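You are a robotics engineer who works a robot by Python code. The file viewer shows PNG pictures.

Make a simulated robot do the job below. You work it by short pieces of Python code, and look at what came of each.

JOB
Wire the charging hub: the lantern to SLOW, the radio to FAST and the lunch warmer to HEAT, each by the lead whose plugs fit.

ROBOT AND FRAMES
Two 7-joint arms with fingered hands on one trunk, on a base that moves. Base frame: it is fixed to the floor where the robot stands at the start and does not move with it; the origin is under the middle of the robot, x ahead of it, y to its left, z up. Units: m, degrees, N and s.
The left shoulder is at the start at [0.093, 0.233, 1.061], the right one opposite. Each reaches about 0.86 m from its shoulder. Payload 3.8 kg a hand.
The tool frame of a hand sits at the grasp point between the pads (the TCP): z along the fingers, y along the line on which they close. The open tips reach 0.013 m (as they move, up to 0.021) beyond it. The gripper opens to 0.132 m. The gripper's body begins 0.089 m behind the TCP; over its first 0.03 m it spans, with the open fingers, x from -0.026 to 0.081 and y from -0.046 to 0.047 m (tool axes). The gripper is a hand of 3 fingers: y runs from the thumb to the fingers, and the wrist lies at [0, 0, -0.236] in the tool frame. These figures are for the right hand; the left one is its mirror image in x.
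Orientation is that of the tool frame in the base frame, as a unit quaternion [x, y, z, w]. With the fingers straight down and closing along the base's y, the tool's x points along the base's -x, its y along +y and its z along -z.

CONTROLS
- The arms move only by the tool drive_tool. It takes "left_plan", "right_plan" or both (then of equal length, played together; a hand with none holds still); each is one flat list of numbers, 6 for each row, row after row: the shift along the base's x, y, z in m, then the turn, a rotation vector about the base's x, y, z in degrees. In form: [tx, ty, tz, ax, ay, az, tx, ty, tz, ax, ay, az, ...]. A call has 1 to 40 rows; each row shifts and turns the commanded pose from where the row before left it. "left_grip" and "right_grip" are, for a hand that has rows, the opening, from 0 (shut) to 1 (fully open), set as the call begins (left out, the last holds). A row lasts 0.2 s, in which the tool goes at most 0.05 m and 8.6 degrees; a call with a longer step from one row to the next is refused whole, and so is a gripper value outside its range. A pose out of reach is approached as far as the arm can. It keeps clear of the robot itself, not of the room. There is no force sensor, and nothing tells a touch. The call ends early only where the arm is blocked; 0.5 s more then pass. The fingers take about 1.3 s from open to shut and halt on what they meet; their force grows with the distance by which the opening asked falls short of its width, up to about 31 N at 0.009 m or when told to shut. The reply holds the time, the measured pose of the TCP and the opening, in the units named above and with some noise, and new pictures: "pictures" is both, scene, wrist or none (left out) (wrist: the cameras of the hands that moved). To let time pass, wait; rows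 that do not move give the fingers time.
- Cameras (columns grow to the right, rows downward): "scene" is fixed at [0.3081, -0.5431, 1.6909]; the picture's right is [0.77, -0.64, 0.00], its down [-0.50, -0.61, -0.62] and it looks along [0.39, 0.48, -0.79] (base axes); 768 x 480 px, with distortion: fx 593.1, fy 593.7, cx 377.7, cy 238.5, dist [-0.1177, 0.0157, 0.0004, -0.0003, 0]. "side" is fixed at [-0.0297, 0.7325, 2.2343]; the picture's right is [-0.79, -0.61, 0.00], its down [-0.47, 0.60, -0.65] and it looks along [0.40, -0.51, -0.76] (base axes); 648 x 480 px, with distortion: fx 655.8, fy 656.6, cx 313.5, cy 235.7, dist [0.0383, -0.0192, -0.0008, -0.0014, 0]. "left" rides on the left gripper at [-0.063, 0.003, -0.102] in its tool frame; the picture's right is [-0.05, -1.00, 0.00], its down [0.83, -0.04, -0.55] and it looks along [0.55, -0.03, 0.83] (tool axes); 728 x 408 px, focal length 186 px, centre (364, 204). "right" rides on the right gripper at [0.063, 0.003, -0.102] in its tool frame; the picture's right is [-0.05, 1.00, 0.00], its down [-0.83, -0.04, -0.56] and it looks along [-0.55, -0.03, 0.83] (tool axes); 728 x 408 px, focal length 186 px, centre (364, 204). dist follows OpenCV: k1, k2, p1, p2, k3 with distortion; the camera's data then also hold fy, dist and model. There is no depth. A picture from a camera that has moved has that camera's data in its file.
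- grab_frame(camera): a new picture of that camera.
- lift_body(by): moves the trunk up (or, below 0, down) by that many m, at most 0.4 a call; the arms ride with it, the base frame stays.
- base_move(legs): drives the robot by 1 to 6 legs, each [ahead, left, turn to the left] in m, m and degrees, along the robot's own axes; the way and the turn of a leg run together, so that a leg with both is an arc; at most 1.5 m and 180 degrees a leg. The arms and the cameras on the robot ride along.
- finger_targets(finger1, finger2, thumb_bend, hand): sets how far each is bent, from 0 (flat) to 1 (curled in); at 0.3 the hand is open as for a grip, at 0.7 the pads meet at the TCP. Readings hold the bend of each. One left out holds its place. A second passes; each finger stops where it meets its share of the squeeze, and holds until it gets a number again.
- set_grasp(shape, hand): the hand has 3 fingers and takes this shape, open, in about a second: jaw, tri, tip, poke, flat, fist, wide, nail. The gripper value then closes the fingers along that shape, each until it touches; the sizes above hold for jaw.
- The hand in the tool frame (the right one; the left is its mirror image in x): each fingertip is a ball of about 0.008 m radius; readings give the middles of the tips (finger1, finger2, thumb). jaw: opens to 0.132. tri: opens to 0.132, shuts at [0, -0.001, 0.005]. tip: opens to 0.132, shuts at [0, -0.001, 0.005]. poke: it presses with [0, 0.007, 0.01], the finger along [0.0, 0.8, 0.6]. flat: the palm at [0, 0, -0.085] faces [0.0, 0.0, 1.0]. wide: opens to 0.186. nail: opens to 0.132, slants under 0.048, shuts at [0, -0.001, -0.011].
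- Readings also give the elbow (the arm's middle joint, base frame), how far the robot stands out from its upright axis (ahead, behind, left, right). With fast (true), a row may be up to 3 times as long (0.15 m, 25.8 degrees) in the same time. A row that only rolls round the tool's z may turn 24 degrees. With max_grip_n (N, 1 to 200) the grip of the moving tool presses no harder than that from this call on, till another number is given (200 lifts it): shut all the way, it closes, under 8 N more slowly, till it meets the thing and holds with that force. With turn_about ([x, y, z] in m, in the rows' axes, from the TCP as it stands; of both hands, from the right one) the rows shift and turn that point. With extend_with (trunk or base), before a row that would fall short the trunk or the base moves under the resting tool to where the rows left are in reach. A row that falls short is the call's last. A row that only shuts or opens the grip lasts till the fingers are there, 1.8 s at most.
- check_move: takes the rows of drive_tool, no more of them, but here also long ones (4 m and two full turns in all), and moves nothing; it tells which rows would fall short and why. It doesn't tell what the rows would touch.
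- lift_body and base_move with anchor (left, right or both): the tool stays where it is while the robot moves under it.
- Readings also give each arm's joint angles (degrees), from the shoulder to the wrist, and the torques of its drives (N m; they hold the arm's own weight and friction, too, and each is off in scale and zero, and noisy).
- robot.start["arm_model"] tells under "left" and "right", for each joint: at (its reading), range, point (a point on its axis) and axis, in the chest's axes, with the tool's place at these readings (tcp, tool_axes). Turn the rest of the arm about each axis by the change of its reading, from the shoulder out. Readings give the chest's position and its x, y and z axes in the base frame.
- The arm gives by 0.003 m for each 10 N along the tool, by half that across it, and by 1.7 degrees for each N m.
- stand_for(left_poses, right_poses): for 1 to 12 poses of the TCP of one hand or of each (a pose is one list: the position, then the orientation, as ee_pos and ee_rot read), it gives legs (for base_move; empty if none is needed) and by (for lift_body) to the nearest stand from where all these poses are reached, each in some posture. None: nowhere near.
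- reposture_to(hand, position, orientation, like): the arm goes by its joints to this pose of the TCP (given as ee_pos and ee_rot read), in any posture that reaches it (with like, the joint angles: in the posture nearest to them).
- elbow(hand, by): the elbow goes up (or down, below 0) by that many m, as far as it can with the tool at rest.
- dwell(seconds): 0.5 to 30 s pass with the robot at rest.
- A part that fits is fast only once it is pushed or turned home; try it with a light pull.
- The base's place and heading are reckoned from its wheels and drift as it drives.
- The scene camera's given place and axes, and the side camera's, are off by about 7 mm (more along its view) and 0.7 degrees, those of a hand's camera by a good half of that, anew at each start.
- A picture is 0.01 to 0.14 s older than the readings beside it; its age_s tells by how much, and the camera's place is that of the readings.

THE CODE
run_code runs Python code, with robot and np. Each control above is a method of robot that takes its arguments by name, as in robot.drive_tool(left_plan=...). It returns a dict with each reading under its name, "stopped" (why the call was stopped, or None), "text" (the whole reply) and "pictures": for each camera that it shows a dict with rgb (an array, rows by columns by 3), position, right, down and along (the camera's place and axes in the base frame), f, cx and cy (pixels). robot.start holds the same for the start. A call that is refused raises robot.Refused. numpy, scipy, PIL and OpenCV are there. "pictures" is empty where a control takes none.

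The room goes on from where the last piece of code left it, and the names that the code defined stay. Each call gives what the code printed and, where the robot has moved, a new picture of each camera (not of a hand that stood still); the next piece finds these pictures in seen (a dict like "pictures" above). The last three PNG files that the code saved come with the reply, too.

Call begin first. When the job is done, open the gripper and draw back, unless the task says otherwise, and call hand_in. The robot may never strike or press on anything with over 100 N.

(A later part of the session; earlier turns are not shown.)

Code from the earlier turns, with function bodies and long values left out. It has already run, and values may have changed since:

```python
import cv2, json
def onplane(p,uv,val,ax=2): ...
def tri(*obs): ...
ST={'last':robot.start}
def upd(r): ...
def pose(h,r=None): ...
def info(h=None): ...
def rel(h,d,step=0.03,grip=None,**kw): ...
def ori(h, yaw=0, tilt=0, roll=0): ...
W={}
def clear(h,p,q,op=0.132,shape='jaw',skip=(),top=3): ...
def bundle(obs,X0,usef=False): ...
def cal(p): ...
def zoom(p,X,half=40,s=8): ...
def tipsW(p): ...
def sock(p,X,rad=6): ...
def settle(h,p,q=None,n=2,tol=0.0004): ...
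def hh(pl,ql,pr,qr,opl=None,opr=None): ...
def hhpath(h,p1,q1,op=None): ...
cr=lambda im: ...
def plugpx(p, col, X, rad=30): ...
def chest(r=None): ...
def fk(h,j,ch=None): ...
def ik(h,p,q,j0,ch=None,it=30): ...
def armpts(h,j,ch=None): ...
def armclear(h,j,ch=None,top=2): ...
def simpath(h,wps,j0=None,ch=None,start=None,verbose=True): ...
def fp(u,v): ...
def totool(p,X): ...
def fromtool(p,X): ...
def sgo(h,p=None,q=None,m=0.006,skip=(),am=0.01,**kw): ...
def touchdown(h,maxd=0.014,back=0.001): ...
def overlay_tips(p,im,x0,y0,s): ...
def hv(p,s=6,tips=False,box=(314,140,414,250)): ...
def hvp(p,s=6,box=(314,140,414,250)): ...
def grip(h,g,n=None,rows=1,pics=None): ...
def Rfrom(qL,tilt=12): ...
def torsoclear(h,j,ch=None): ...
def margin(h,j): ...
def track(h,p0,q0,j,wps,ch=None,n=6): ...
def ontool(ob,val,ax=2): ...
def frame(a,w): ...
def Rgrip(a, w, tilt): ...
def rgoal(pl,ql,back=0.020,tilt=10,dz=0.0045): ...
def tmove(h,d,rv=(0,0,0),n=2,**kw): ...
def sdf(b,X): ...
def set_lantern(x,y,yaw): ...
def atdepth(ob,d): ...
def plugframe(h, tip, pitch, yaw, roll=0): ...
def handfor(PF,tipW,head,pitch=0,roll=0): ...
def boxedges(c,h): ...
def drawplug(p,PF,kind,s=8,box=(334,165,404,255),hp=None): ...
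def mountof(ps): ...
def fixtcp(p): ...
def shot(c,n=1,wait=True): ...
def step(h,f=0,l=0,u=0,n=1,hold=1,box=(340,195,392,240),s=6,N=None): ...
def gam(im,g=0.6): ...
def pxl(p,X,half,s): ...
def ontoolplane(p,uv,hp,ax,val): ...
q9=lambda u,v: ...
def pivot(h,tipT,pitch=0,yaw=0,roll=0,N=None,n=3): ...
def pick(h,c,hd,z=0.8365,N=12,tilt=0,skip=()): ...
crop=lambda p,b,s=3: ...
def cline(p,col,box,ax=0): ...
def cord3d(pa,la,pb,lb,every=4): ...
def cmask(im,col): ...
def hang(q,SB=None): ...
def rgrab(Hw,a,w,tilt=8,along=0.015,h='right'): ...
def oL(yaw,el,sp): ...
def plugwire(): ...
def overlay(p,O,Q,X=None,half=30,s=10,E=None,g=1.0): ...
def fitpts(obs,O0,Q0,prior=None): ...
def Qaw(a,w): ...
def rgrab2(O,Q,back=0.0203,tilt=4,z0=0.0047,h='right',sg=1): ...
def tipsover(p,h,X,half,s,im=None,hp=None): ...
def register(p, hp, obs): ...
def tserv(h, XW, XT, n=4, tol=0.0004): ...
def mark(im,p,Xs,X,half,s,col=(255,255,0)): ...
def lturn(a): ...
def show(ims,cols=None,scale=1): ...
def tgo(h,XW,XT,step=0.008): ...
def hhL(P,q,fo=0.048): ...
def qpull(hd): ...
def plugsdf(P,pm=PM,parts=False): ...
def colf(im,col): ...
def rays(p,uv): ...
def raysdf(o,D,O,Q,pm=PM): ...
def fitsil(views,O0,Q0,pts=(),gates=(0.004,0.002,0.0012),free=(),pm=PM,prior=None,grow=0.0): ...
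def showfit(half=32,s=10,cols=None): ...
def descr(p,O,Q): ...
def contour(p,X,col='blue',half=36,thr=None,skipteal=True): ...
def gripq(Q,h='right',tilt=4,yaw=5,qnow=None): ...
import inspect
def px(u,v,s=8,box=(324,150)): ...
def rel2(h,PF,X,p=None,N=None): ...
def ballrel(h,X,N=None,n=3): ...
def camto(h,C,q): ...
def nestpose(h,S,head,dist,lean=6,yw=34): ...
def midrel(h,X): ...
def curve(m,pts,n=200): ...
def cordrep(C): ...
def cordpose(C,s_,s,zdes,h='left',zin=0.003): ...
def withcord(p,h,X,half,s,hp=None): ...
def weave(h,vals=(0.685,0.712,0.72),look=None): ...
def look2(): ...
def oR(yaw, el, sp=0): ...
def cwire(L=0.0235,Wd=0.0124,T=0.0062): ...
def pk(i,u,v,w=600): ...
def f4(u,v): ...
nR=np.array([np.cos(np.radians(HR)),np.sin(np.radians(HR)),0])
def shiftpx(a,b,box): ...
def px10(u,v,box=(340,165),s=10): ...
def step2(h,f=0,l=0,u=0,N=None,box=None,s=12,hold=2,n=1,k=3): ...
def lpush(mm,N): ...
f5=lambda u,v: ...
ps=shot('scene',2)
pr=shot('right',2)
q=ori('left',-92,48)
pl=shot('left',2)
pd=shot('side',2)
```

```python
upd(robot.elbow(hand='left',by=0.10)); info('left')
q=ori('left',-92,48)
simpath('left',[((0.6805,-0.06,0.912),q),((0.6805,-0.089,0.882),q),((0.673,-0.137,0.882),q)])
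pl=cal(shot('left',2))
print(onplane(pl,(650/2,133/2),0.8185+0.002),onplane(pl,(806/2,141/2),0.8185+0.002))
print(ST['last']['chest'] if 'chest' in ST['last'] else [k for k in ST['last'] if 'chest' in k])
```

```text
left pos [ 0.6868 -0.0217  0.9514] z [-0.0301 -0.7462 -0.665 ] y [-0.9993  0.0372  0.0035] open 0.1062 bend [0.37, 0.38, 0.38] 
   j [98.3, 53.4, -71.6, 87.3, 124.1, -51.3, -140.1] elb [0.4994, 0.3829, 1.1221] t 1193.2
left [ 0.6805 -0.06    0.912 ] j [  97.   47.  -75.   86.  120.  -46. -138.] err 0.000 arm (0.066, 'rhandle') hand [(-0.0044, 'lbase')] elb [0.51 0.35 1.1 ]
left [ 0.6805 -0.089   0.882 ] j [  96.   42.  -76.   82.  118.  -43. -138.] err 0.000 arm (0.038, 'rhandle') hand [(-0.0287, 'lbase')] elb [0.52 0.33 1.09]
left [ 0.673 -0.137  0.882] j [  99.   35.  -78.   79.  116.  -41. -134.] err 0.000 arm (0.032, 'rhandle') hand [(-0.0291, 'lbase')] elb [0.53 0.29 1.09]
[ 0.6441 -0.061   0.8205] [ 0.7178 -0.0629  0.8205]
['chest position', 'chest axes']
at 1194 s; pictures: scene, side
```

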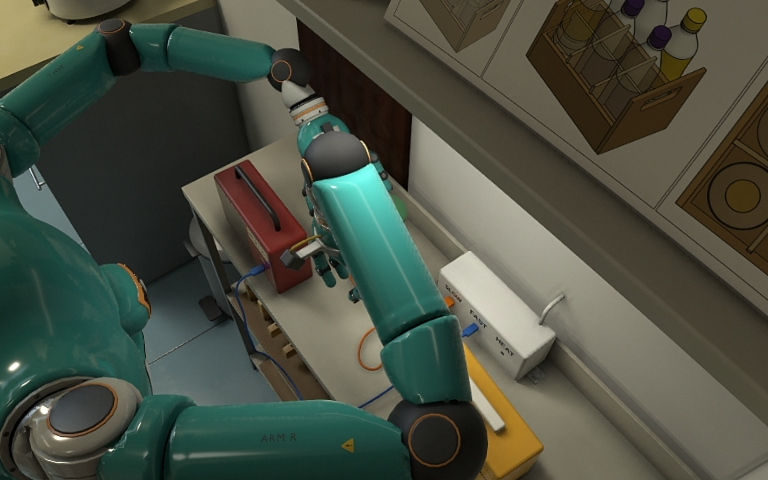

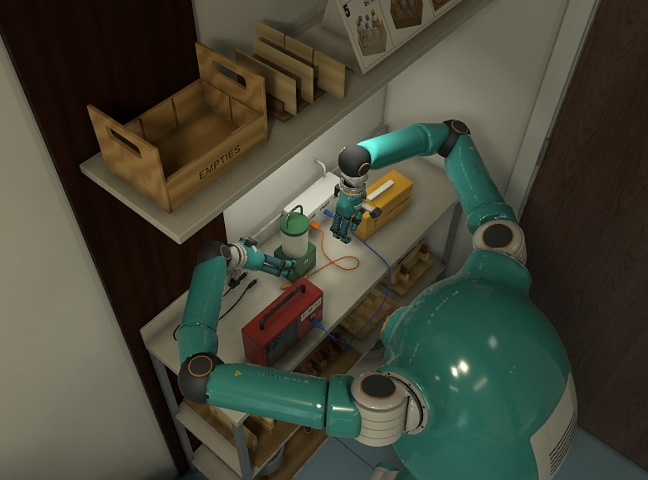

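```python
sgo('right',(0.54,-0.21,1.02),ori('right',0,10))
sgo('left',(0.682,-0.06,0.912),q,step=0.02)
sgo('left',(0.682,-0.087,0.884),q,step=0.015)
grip('left',0,22)
pl=shot('left',2); pr=shot('right',2)
show([pl['rgb'],pr['rgb']]); info('left')
```

```text
goto err left [ 0.0029  0.0021 -0.0018] 0.3733216626287445
grip 0.0698 [[-0.0117, 0.0448, 0.0049], [0.0118, 0.0446, 0.0045], [-0.0006, -0.0417, 0.0045]] [0.48, 0.48, 0.5]
left pos [ 0.6812 -0.088   0.8832] z [-0.03   -0.7445 -0.667 ] y [-0.9993  0.0372  0.0035] open 0.0698 bend [0.48, 0.48, 0.5] 
   j [96.3, 42.1, -75.8, 82.0, 118.5, -44.0, -138.3] elb [0.5189, 0.3284, 1.0849] t 1201.0
at 1201 s; pictures: scene, right, left, side, v120.png
```

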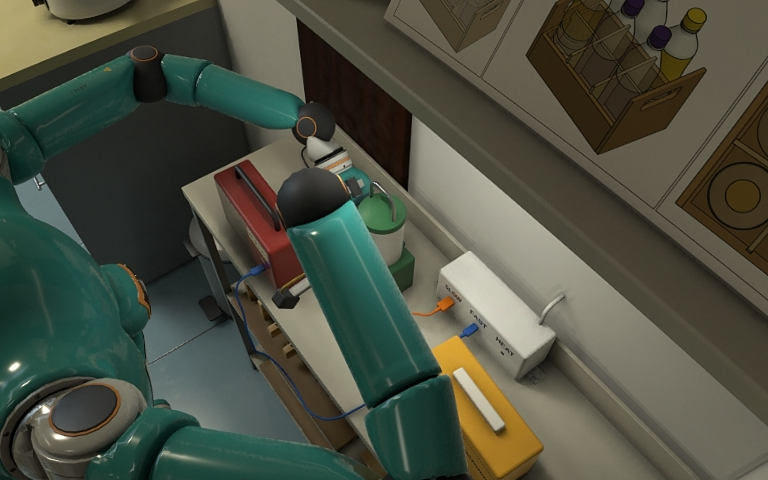

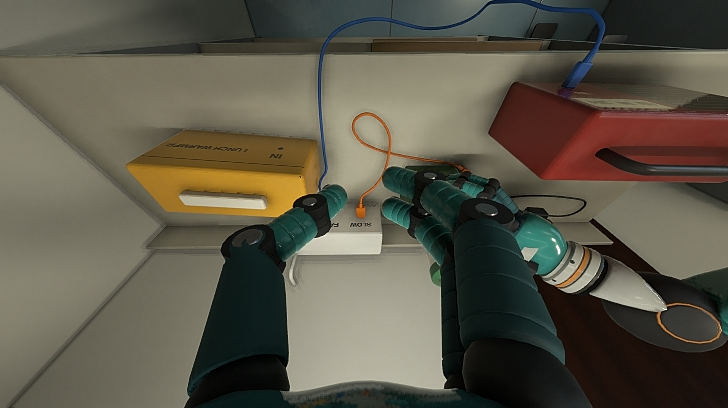

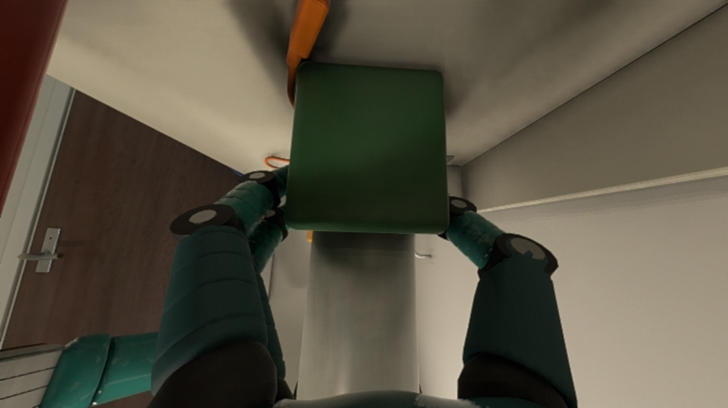

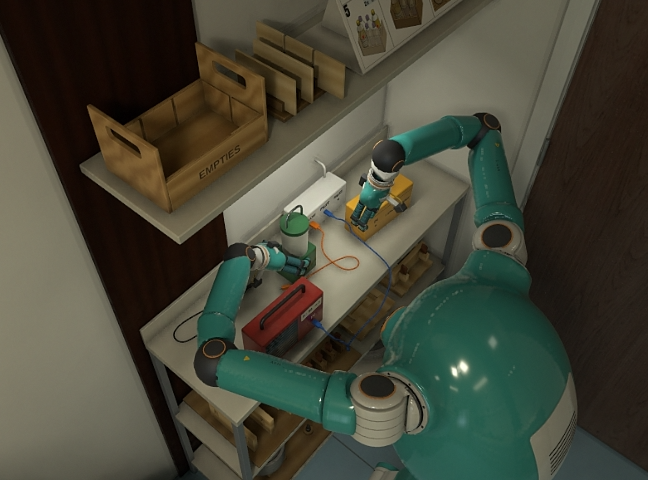

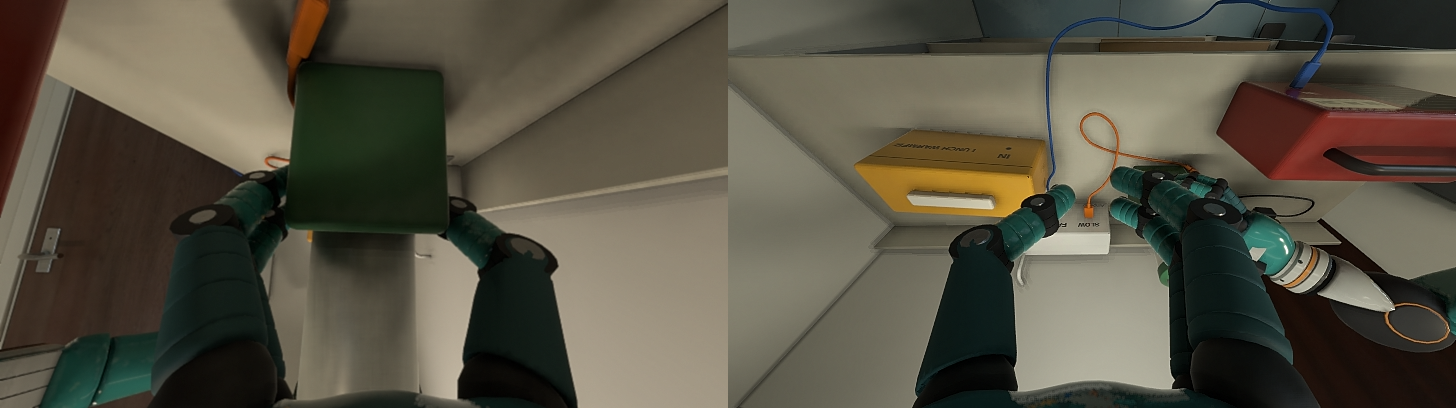

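```python
im,m=zoom(pr,(410,165),70,8); show(gam(im,0.8))
for uv in [(362,203),(366,193),(378,182),(386,168),(389,152),(389,130),(370,114),(353,128),(368,147),(400,155),(440,162)]:
    print(uv,onplane(cal(pr),uv,0.8205).round(3),onplane(cal(pr),uv,0.85).round(3))
```

```text
(362, 203) [ 0.728 -0.224  0.82 ] [ 0.7   -0.223  0.85 ]
(366, 193) [ 0.701 -0.215  0.82 ] [ 0.676 -0.214  0.85 ]
(378, 182) [ 0.675 -0.191  0.82 ] [ 0.652 -0.193  0.85 ]
(386, 168) [ 0.644 -0.177  0.82 ] [ 0.625 -0.18   0.85 ]
(389, 152) [ 0.613 -0.173  0.82 ] [ 0.597 -0.177  0.85 ]
(389, 130) [ 0.576 -0.175  0.82 ] [ 0.564 -0.178  0.85 ]
(370, 114) [ 0.551 -0.203  0.82 ] [ 0.542 -0.204  0.85 ]
(353, 128) [ 0.57 -0.23  0.82] [ 0.559 -0.228  0.85 ]
(368, 147) [ 0.602 -0.208  0.82 ] [ 0.588 -0.208  0.85 ]
(400, 155) [ 0.62  -0.154  0.82 ] [ 0.603 -0.16   0.85 ]
(440, 162) [ 0.637 -0.083  0.82 ] [ 0.618 -0.096  0.85 ]
at 1201 s; pictures: v121.png
```

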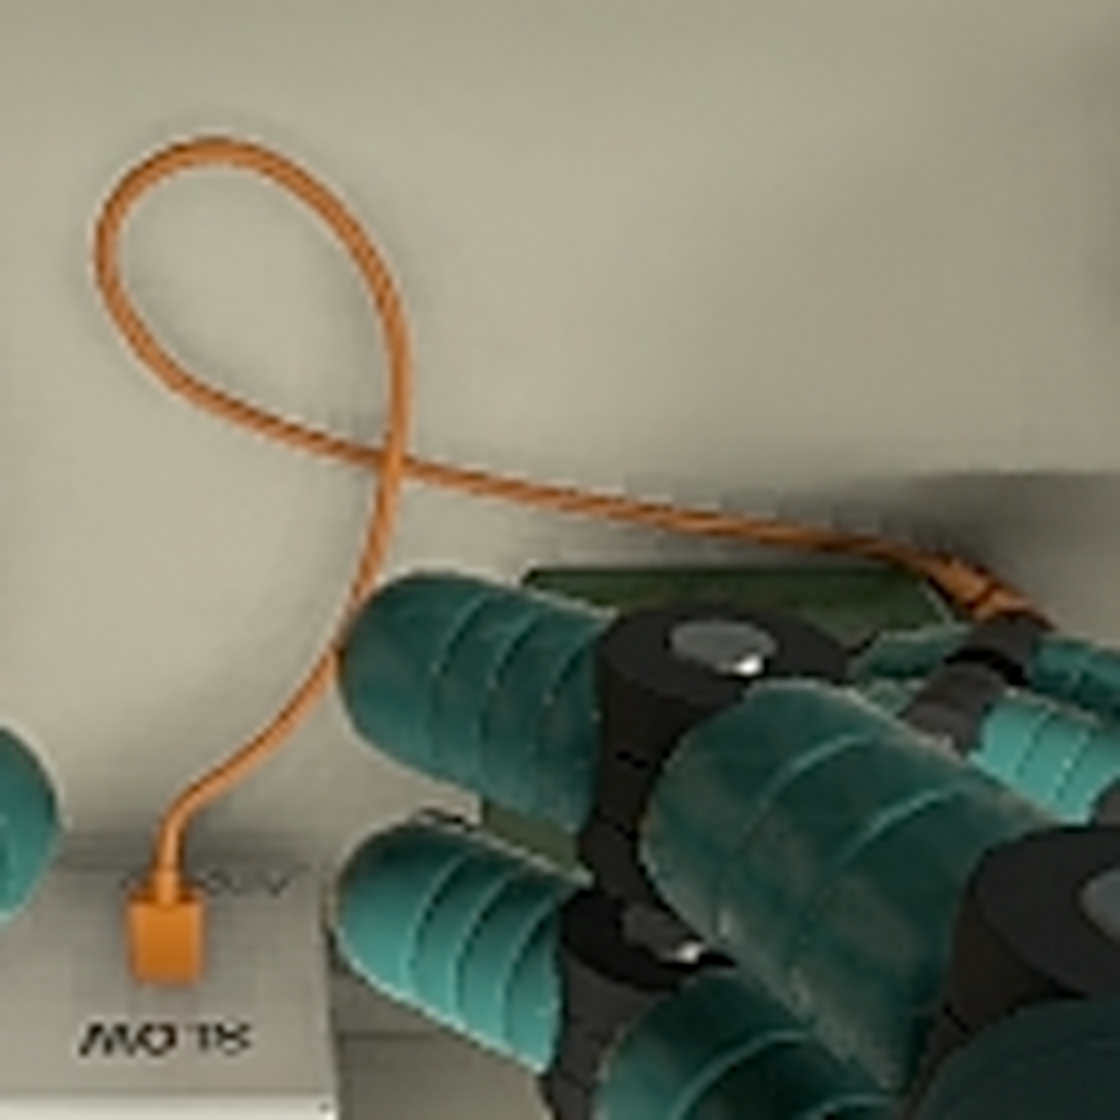

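```python
print('tab',onplane(pl,(452,160),0.82))
print(clear('left',(0.72,-0.09,0.883),q,0.108,skip=('lbase','ltop','lhandle')))
simpath('left',[((0.684,-0.093,0.883),q),((0.72,-0.092,0.883),q)])
rel('left',(0.003,-0.005,0.0),step=0.004)
rel('left',(0.036,0.0,0.0),step=0.006)
pl=shot('left',2); pr=shot('right',2)
show([pl['rgb'],pr['rgb']]); info('left'); print(ST['last']['left_joint torques'])
```

```text
tab [ 0.7809 -0.1783  0.82  ]
[(0.016, 'splash'), (0.0176, 'wall'), (0.0442, 'table')]
left [ 0.684 -0.093  0.883] j [  96.   41.  -76.   80.  118.  -44. -139.] err 0.000 arm (0.038, 'rhandle') hand [(-0.0303, 'lbase')] elb [0.52 0.32 1.09]
left [ 0.72  -0.092  0.883] j [  97.   36.  -73.   69.  122.  -50. -146.] err 0.000 arm (0.04, 'rhandle') hand [(-0.0252, 'lbase')] elb [0.52 0.3  1.08]
left pos [ 0.7144 -0.0958  0.8855] z [-0.0346 -0.7423 -0.6692] y [-0.9992  0.0382  0.0093] open 0.0702 bend [0.46, 0.46, 0.51] 
   j [97.1, 36.7, -73.8, 69.7, 122.0, -49.5, -144.9] elb [0.5267, 0.2981, 1.079] t 1204.4
[18.51, 7.17, 8.91, -3.46, -0.1, 1.78, 0.07]
at 1204 s; pictures: scene, left, side, v122.png
```

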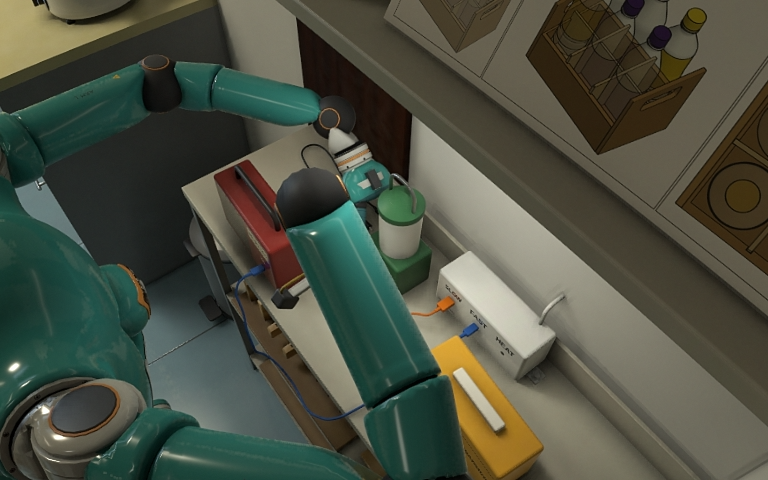

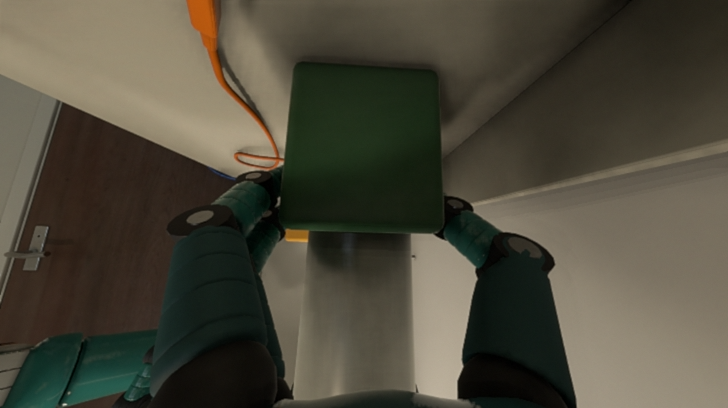

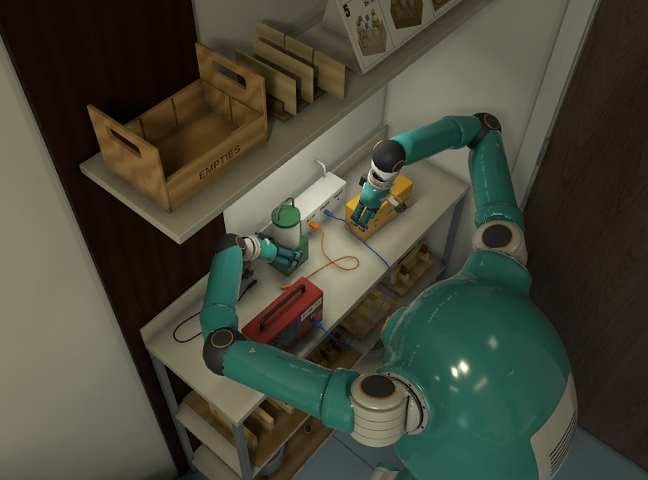

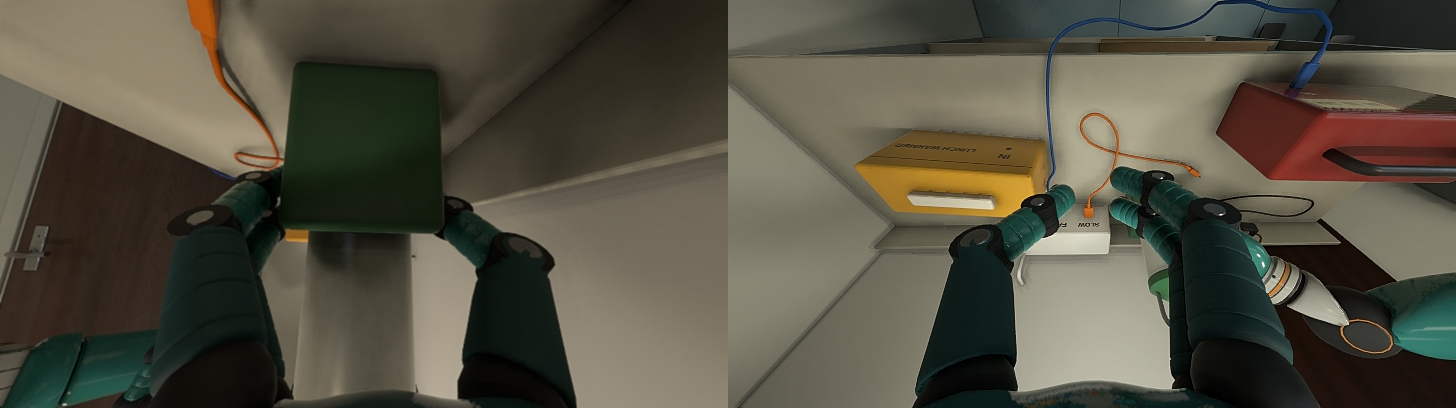

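```python
rel('left',(0.004,0.02,-0.002),step=0.006); upd(robot.dwell(seconds=0.5)); info('left')
grip('left',0.76)
p,q_=pose('left'); set_lantern(p[0]-0.002,p[1]-0.021,-2)
sgo('left',(p[0],p[1]+0.035,p[2]+0.035),q,step=0.015,m=0.002)
sgo('left',(0.71,0.03,0.99),q,m=0.002)
pl=cal(shot('left',2)); show([cv2.resize(pl['rgb'],None,fx=2,fy=2,interpolation=cv2.INTER_CUBIC)])
```

```text
left pos [ 0.7214 -0.0775  0.8848] z [-0.0282 -0.7475 -0.6636] y [-0.9994  0.0353  0.0027] open 0.0703 bend [0.47, 0.47, 0.51] 
   j [95.8, 38.2, -72.3, 69.4, 122.2, -50.8, -147.0] elb [0.5191, 0.307, 1.0762] t 1206.1
grip 0.1007 [[-0.012, 0.0587, 0.005], [0.0122, 0.058, 0.0057], [0.0007, -0.0586, 0.0037]] [0.4, 0.39, 0.39]
at 1211 s; pictures: scene, left, side, v123.png
```

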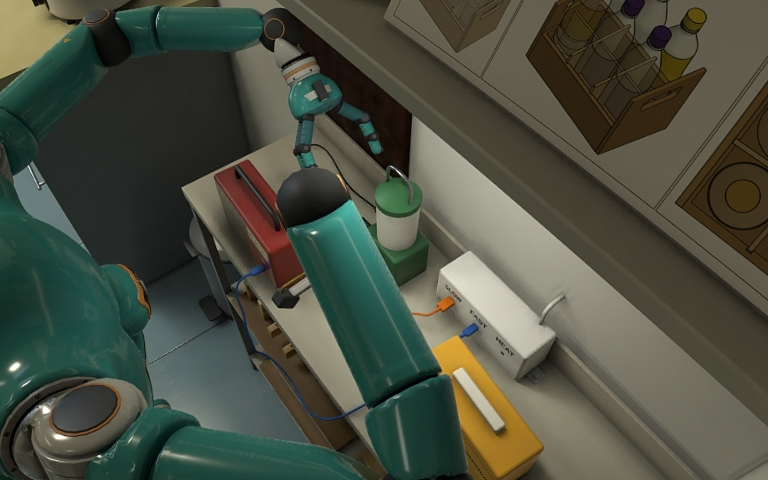

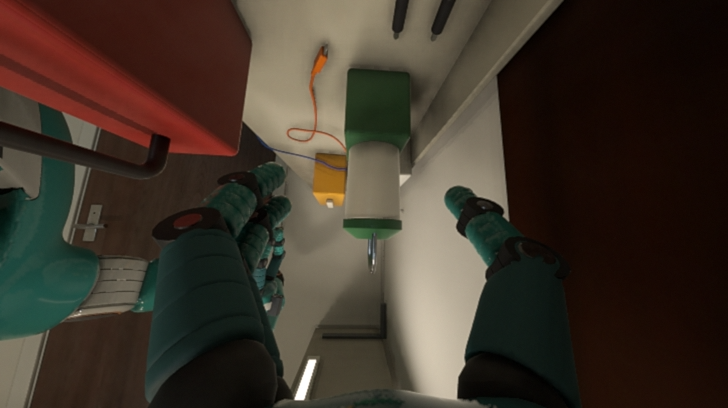

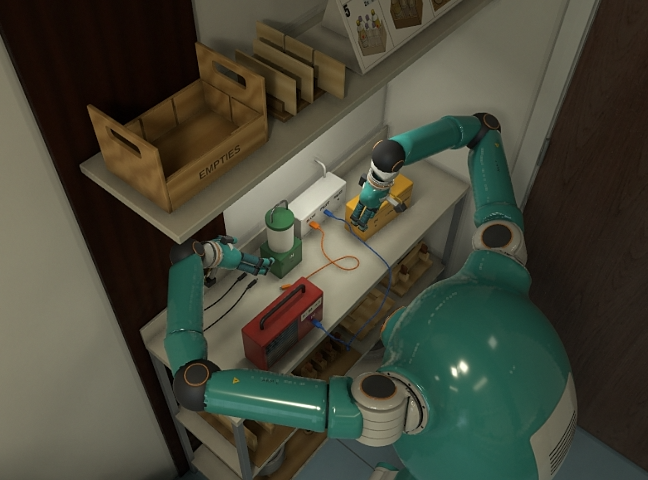

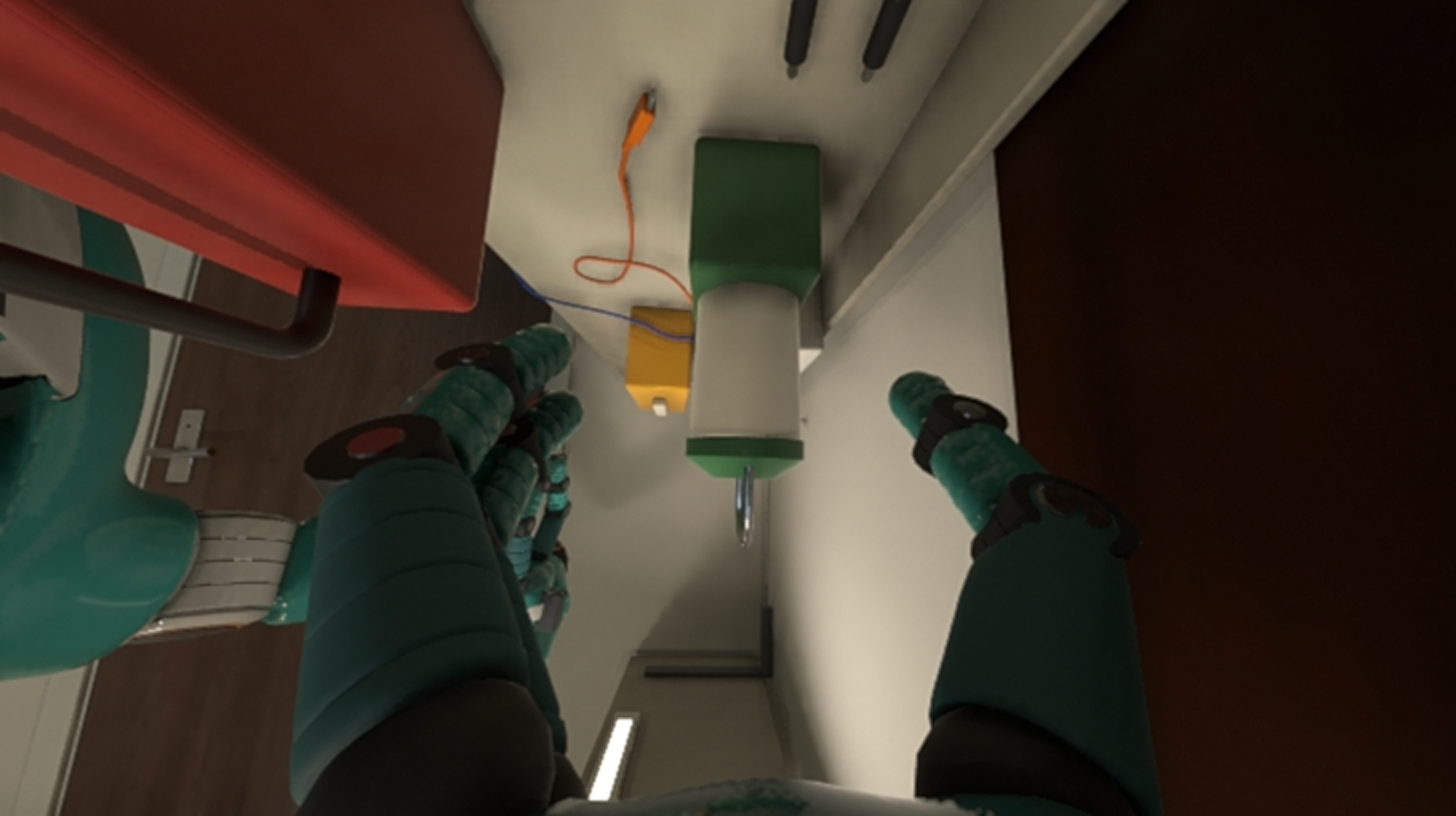

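```python
a=onplane(pl,(696/2,138/2),0.8205); b=onplane(pl,(818/2,144/2),0.8205); print(a,b)
set_lantern(0.72,-0.099,-2)
for t in (30,40,50):
    qq=ori('right',-2,t)
    print(t,clear('right',(0.705,-0.099,0.87),qq,0.115), clear('right',(0.75,-0.099,0.87),qq,0.115,skip=('lbase','ltop','lhandle')))
qq=ori('right',-2,40)
simpath('right',[((0.62,-0.11,0.93),qq),((0.66,-0.099,0.88),qq),((0.705,-0.099,0.87),qq),((0.755,-0.099,0.87),qq)])
```

```text
[ 0.684  -0.0532  0.8205] [ 0.7572 -0.0549  0.8205]
30 [(0.0061, 'ltop'), (0.0108, 'lbase'), (0.0239, 'hub')] [(0.008, 'hub'), (0.0332, 'table'), (0.0352, 'splash')]
40 [(0.0112, 'lbase'), (0.0219, 'ltop'), (0.0239, 'hub')] [(0.008, 'hub'), (0.032, 'table'), (0.0357, 'splash')]
50 [(0.011, 'lbase'), (0.0196, 'radio'), (0.0235, 'hub')] [(0.008, 'hub'), (0.0311, 'table'), (0.0314, 'radio')]
right [ 0.62 -0.11  0.93] j [ 93.  56. -67. 136.  47. -99.   8.] err 0.000 arm (0.101, 'shelf') hand [(0.0284, 'radio')] elb [ 0.49 -0.4   1.1 ]
right [ 0.66  -0.099  0.88 ] j [ 89.  53. -72. 126.  39. -91.   4.] err 0.000 arm (0.089, 'radio') hand [(0.0006, 'lbase')] elb [ 0.49 -0.39  1.08]
right [ 0.705 -0.099  0.87 ] j [ 90.  52. -72. 116.  39. -85.  -1.] err 0.000 arm (0.078, 'radio') hand [(-0.0345, 'lbase')] elb [ 0.49 -0.39  1.07]
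right [ 0.755 -0.099  0.87 ] j [ 91.  49. -72. 105.  41. -79.  -7.] err 0.000 arm (0.037, 'ltop') hand [(-0.0258, 'ltop')] elb [ 0.5  -0.37  1.08]
at 1211 s; pictures: none, as the robot has not moved
```

```python
qq=ori('right',-2,45)
sgo('right',(0.60,-0.14,0.97),ori('right',-2,30))
grip('right',0.84,22)
sgo('right',(0.645,-0.105,0.915),qq,m=0.004)
pA=shot('right',3)
sgo('right',(0.665,-0.100,0.878),qq,m=0.004,step=0.015)
pB=shot('right',3)
ims=[];m=[]
for p in (pA,pB):
    im,mm=zoom(p,(0.681,-0.098,0.861),50,8); ims.append(gam(im,0.7)); m.append(mm)
show(ims)
```

```text
grip 0.1092 [[0.0124, 0.0634, 0.0043], [-0.0129, 0.0632, 0.0057], [0.0003, -0.0649, 0.0031]] [0.36, 0.37, 0.37]
at 1218 s; pictures: scene, right, side, v124.png
```

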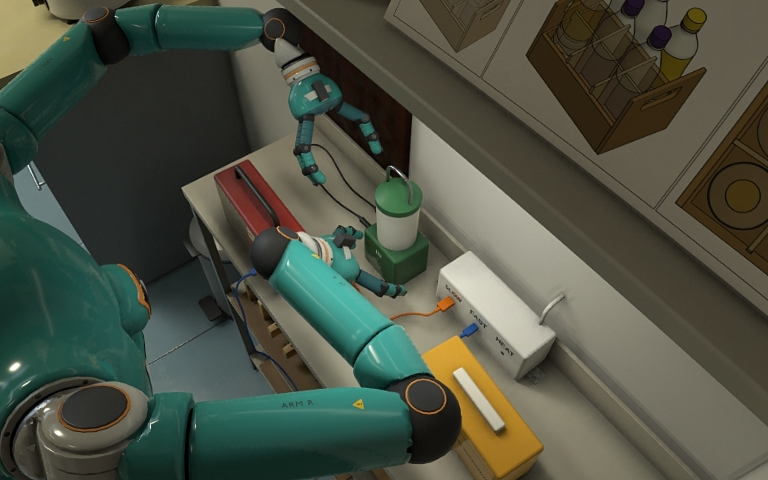

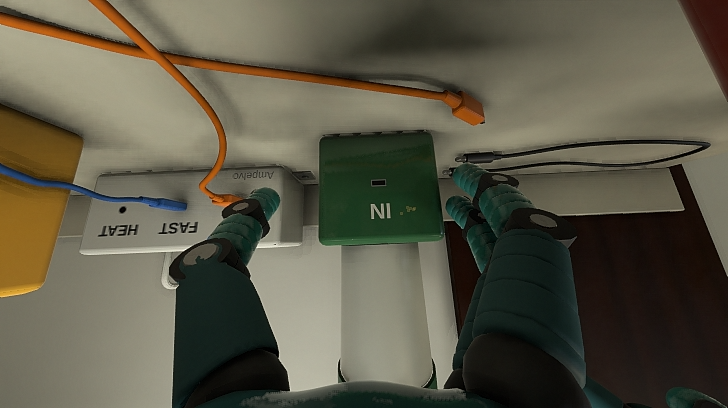

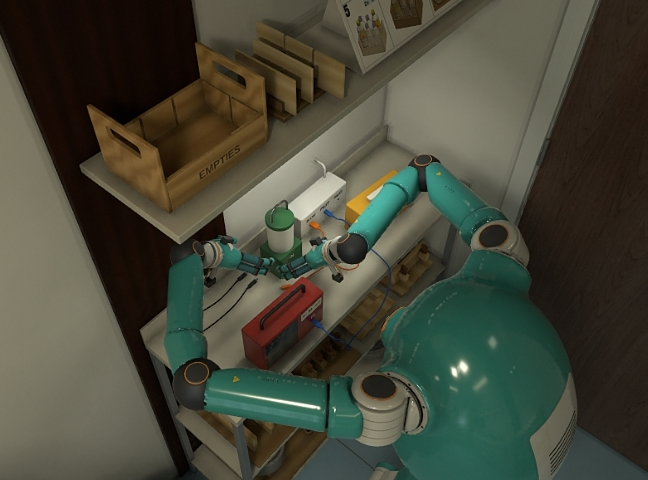

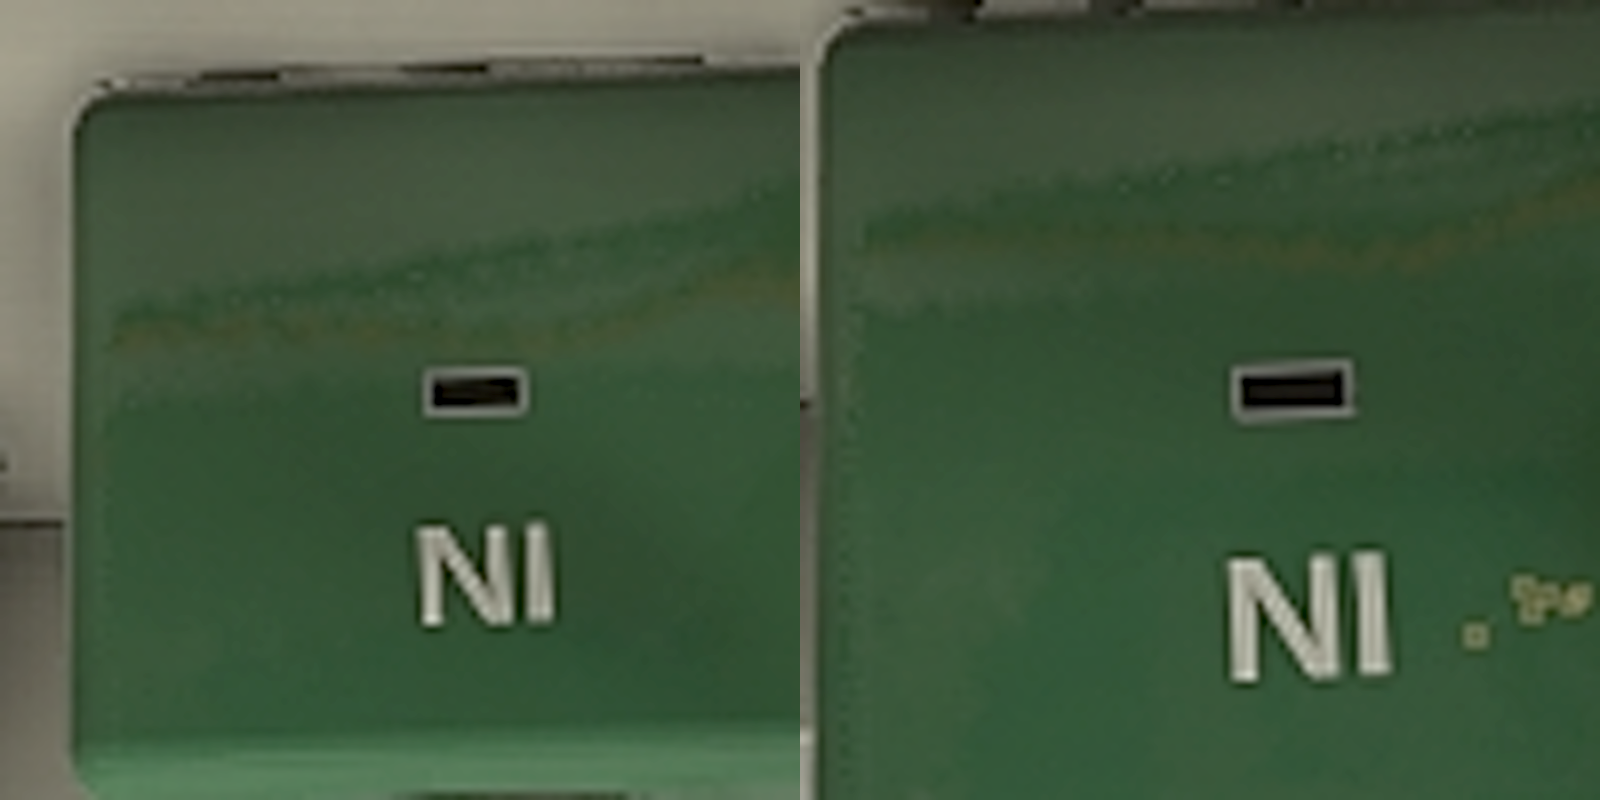

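```python
X,res=tri(pk(0,475,391,800),pk(1,1293,391,800)); print(X,res)
yc=X[1]
set_lantern(X[0]+0.039,yc-0.001,-2)
sgo('right',(0.675,yc,0.872),qq,m=0.003,step=0.01)
sgo('right',(X[0]+0.024,yc-0.001,0.868),qq,m=0.003,step=0.012)
grip('right',0,22)
pr=shot('right',2); pl=shot('left',2); show([pr['rgb'],pl['rgb']]); info('right'); print(ST['last']['right_joint torques'])
```

```text
[ 0.68   -0.0903  0.8603] [[0.3, 0.0], [-0.3, -0.0]]
Traceback (most recent call last):
  File "code288", line 4, in <module>
    sgo('right',(0.675,yc,0.872),qq,m=0.003,step=0.01)
    ~~~^^^^^^^^^^^^^^^^^^^^^^^^^^^^^^^^^^^^^^^^^^^^^^^
  File "code38", line 7, in sgo
    if c[0]<m: raise Exception('too close %s'%(c,))
               ^^^^^^^^^^^^^^^^^^^^^^^^^^^^^^^^^^^^
Exception: too close (0.0007, 'lbase')
at 1218 s; pictures: none, as the robot has not moved
```

```python
print(clear('right',(0.665,yc,0.878),qq,0.11),clear('right',pose('right')[0],qq,0.11))
sgo('right',(0.663,yc,0.876),qq,m=0.0,step=0.01)
sgo('right',(X[0]+0.024,yc-0.001,0.868),qq,m=0.003,step=0.012)
grip('right',0,22)
pr=shot('right',2); pl=shot('left',2); show([pr['rgb'],pl['rgb']]); info('right'); print(ST['last']['right_joint torques'])
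```

```text
[(0.0057, 'radio'), (0.0104, 'lbase'), (0.0318, 'ltop')] [(0.0013, 'lbase'), (0.0124, 'radio'), (0.0254, 'ltop')]
grip 0.0829 [[0.0123, 0.0504, 0.0053], [-0.0123, 0.0496, 0.0043], [0.0002, -0.0513, 0.0044]] [0.45, 0.45, 0.45]
right pos [ 0.7048 -0.0896  0.8689] z [ 0.7088 -0.0268 -0.7049] y [0.0386 0.9993 0.0009] open 0.0829 bend [0.45, 0.45, 0.45] 
   j [89.8, 50.1, -75.0, 118.0, 31.6, -86.3, 3.7] elb [0.4955, -0.3786, 1.0665] t 1223.9
[11.16, 6.71, 4.89, 0.98, -0.8, -0.4, 0.1]
at 1224 s; pictures: scene, right, side, v125.png
```

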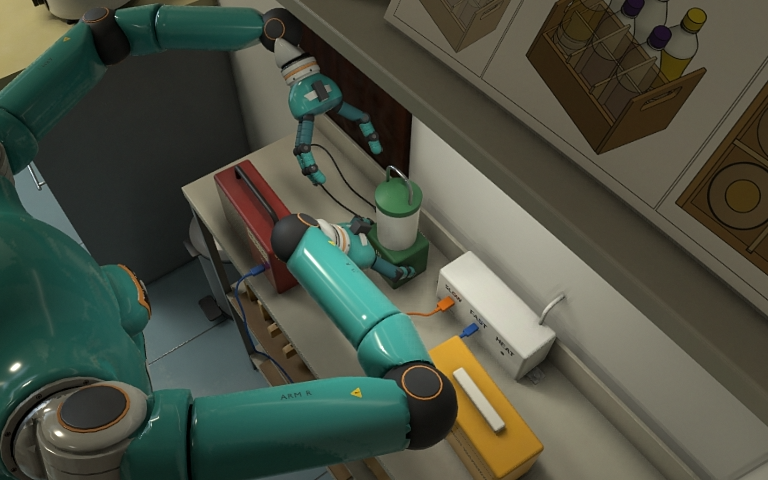

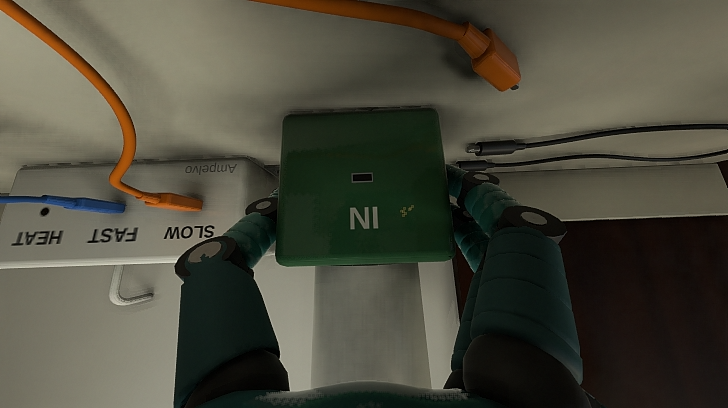

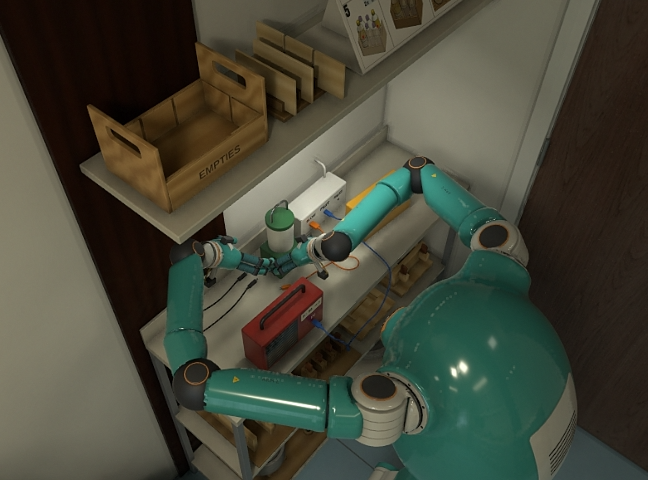

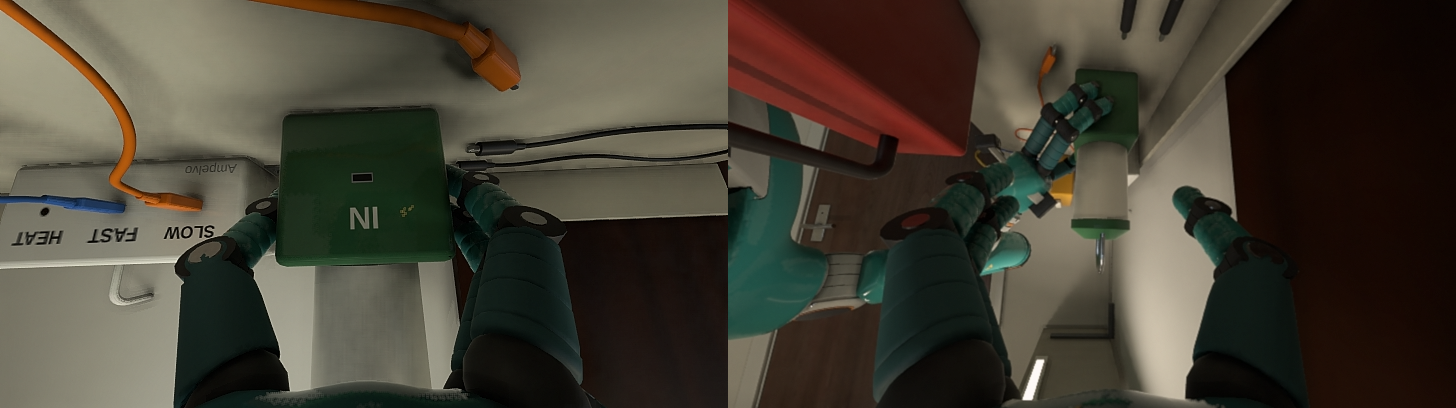

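```python
rel('right',(0.036,-0.008,0),step=0.006)
CMD={'d':np.zeros(3),'p0':pose('right')[0]}
print(pose('right')[0],ST['last']['right_joint torques'])
for i in range(5):
    step('right',f=3,N=np.array([1.,0,0]))
pl=shot('left',2); im,m=zoom(pl,(0.79,-0.06,0.86),60,8); show([gam(im,0.7)])
```

```text
[ 0.7373 -0.0966  0.867 ] [13.26, 9.18, 5.5, -1.63, -1.94, -0.24, 0.04]
cmd [3. 0. 0.] meas [ 3.4 -1.4  0.8] lag [-0.4  1.4 -0.8] tq [13.24, 7.33, 5.49, -0.19, -1.81, -0.16] op 0.0828
cmd [6. 0. 0.] meas [ 6.6 -1.3  1.4] lag [-0.6  1.3 -1.4] tq [13.84, 7.56, 5.68, -0.48, -1.84, -0.09] op 0.0828
cmd [9. 0. 0.] meas [ 9.6 -1.9  2.4] lag [-0.6  1.9 -2.4] tq [13.61, 8.13, 5.74, -0.36, -1.81, -0.12] op 0.0828
cmd [12.  0.  0.] meas [11.8 -1.3  0.4] lag [ 0.2  1.3 -0.4] tq [13.89, 7.42, 5.79, -1.55, -2.05, 0.04] op 0.0828
cmd [15.  0.  0.] meas [12.3 -1.   0.8] lag [ 2.7  1.  -0.8] tq [14.44, 8.72, 6.59, -1.12, -2.77, 0.11] op 0.0827
at 1229 s; pictures: scene, right, side, v126.png
```

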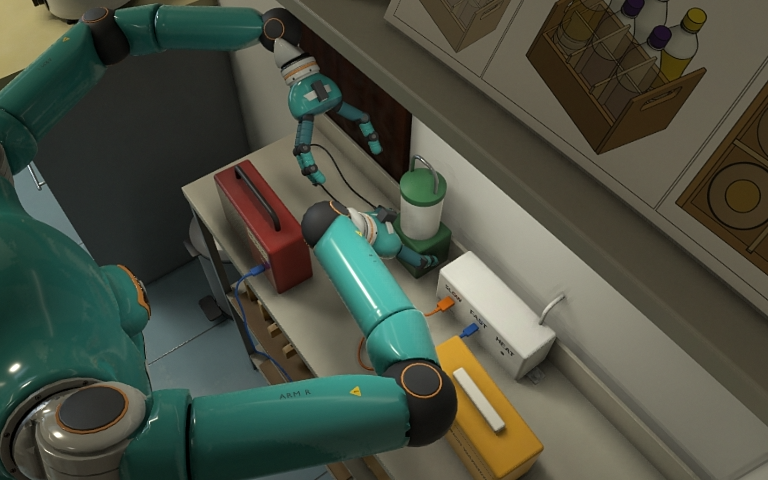

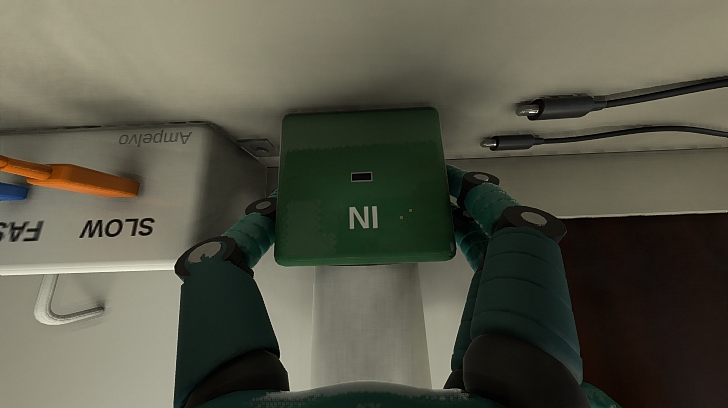

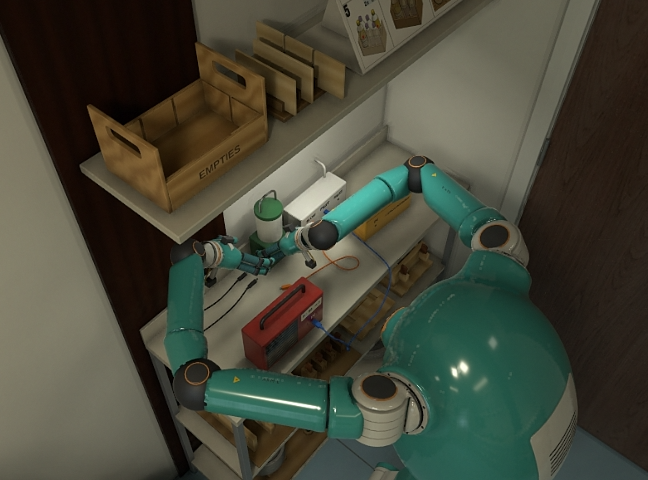

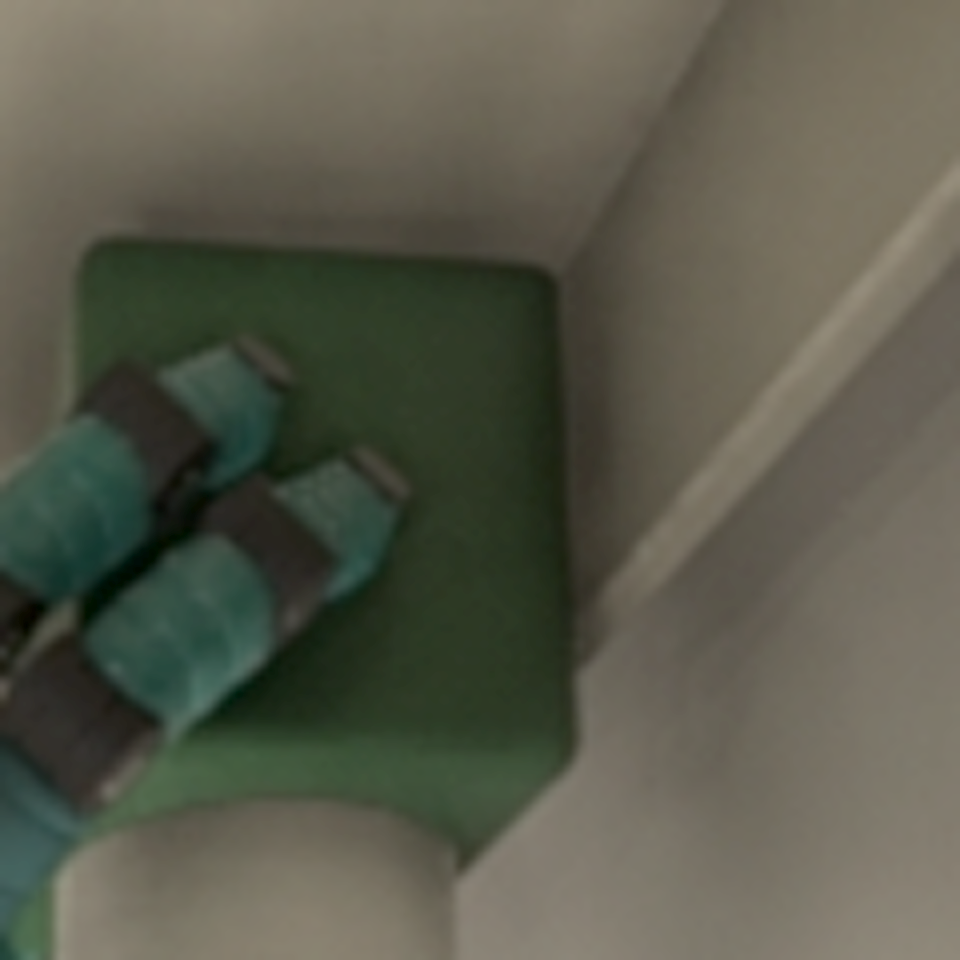

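```python
Nx=np.array([1.,0,0])
step('right',f=2,N=Nx); step('right',f=-4.5,N=Nx)
grip('right',0.8)
p,_=pose('right'); set_lantern(p[0]+0.015,p[1],-1.5)
obs=[shot('right',3)]
sgo('right',(0.705,p[1],0.87),qq,m=0.002,step=0.012); obs.append(shot('right',3))
sgo('right',(0.675,p[1]-0.005,0.90),ori('right',-2,30),m=0.002,step=0.012); grip('right',0.5)
sgo('right',(0.69,p[1],0.875),ori('right',-2,10),m=0.002,step=0.012); obs.append(shot('right',3))
sgo('right',(0.69,p[1]-0.03,0.90),ori('right',30,10),m=0.002,step=0.012); obs.append(shot('right',3))
ims=[];m=[]
for o in obs:
    im,mm=zoom(o,(0.726,p[1],0.8603),20,12); ims.append(gam(im,0.7)); m.append(mm)
show(ims)
```

```text
cmd [17.  0.  0.] meas [12.5 -1.1  0.7] lag [ 4.5  1.1 -0.7] tq [15.86, 9.21, 6.68, -2.72, -3.19, 0.2] op 0.0827
cmd [12.5  0.   0. ] meas [12.2 -1.1  0.7] lag [ 0.3  1.1 -0.7] tq [13.3, 8.04, 5.63, -0.38, -1.84, -0.13] op 0.0828
grip 0.1032 [[0.012, 0.0607, 0.0048], [-0.0115, 0.0608, 0.0053], [0.0006, -0.0619, 0.0034]] [0.38, 0.38, 0.39]
grip 0.0657 [[0.0118, 0.041, 0.0054], [-0.0121, 0.0397, 0.0047], [-0.0005, -0.0418, 0.0043]] [0.5, 0.5, 0.5]
at 1241 s; pictures: scene, right, side, v127.png
```

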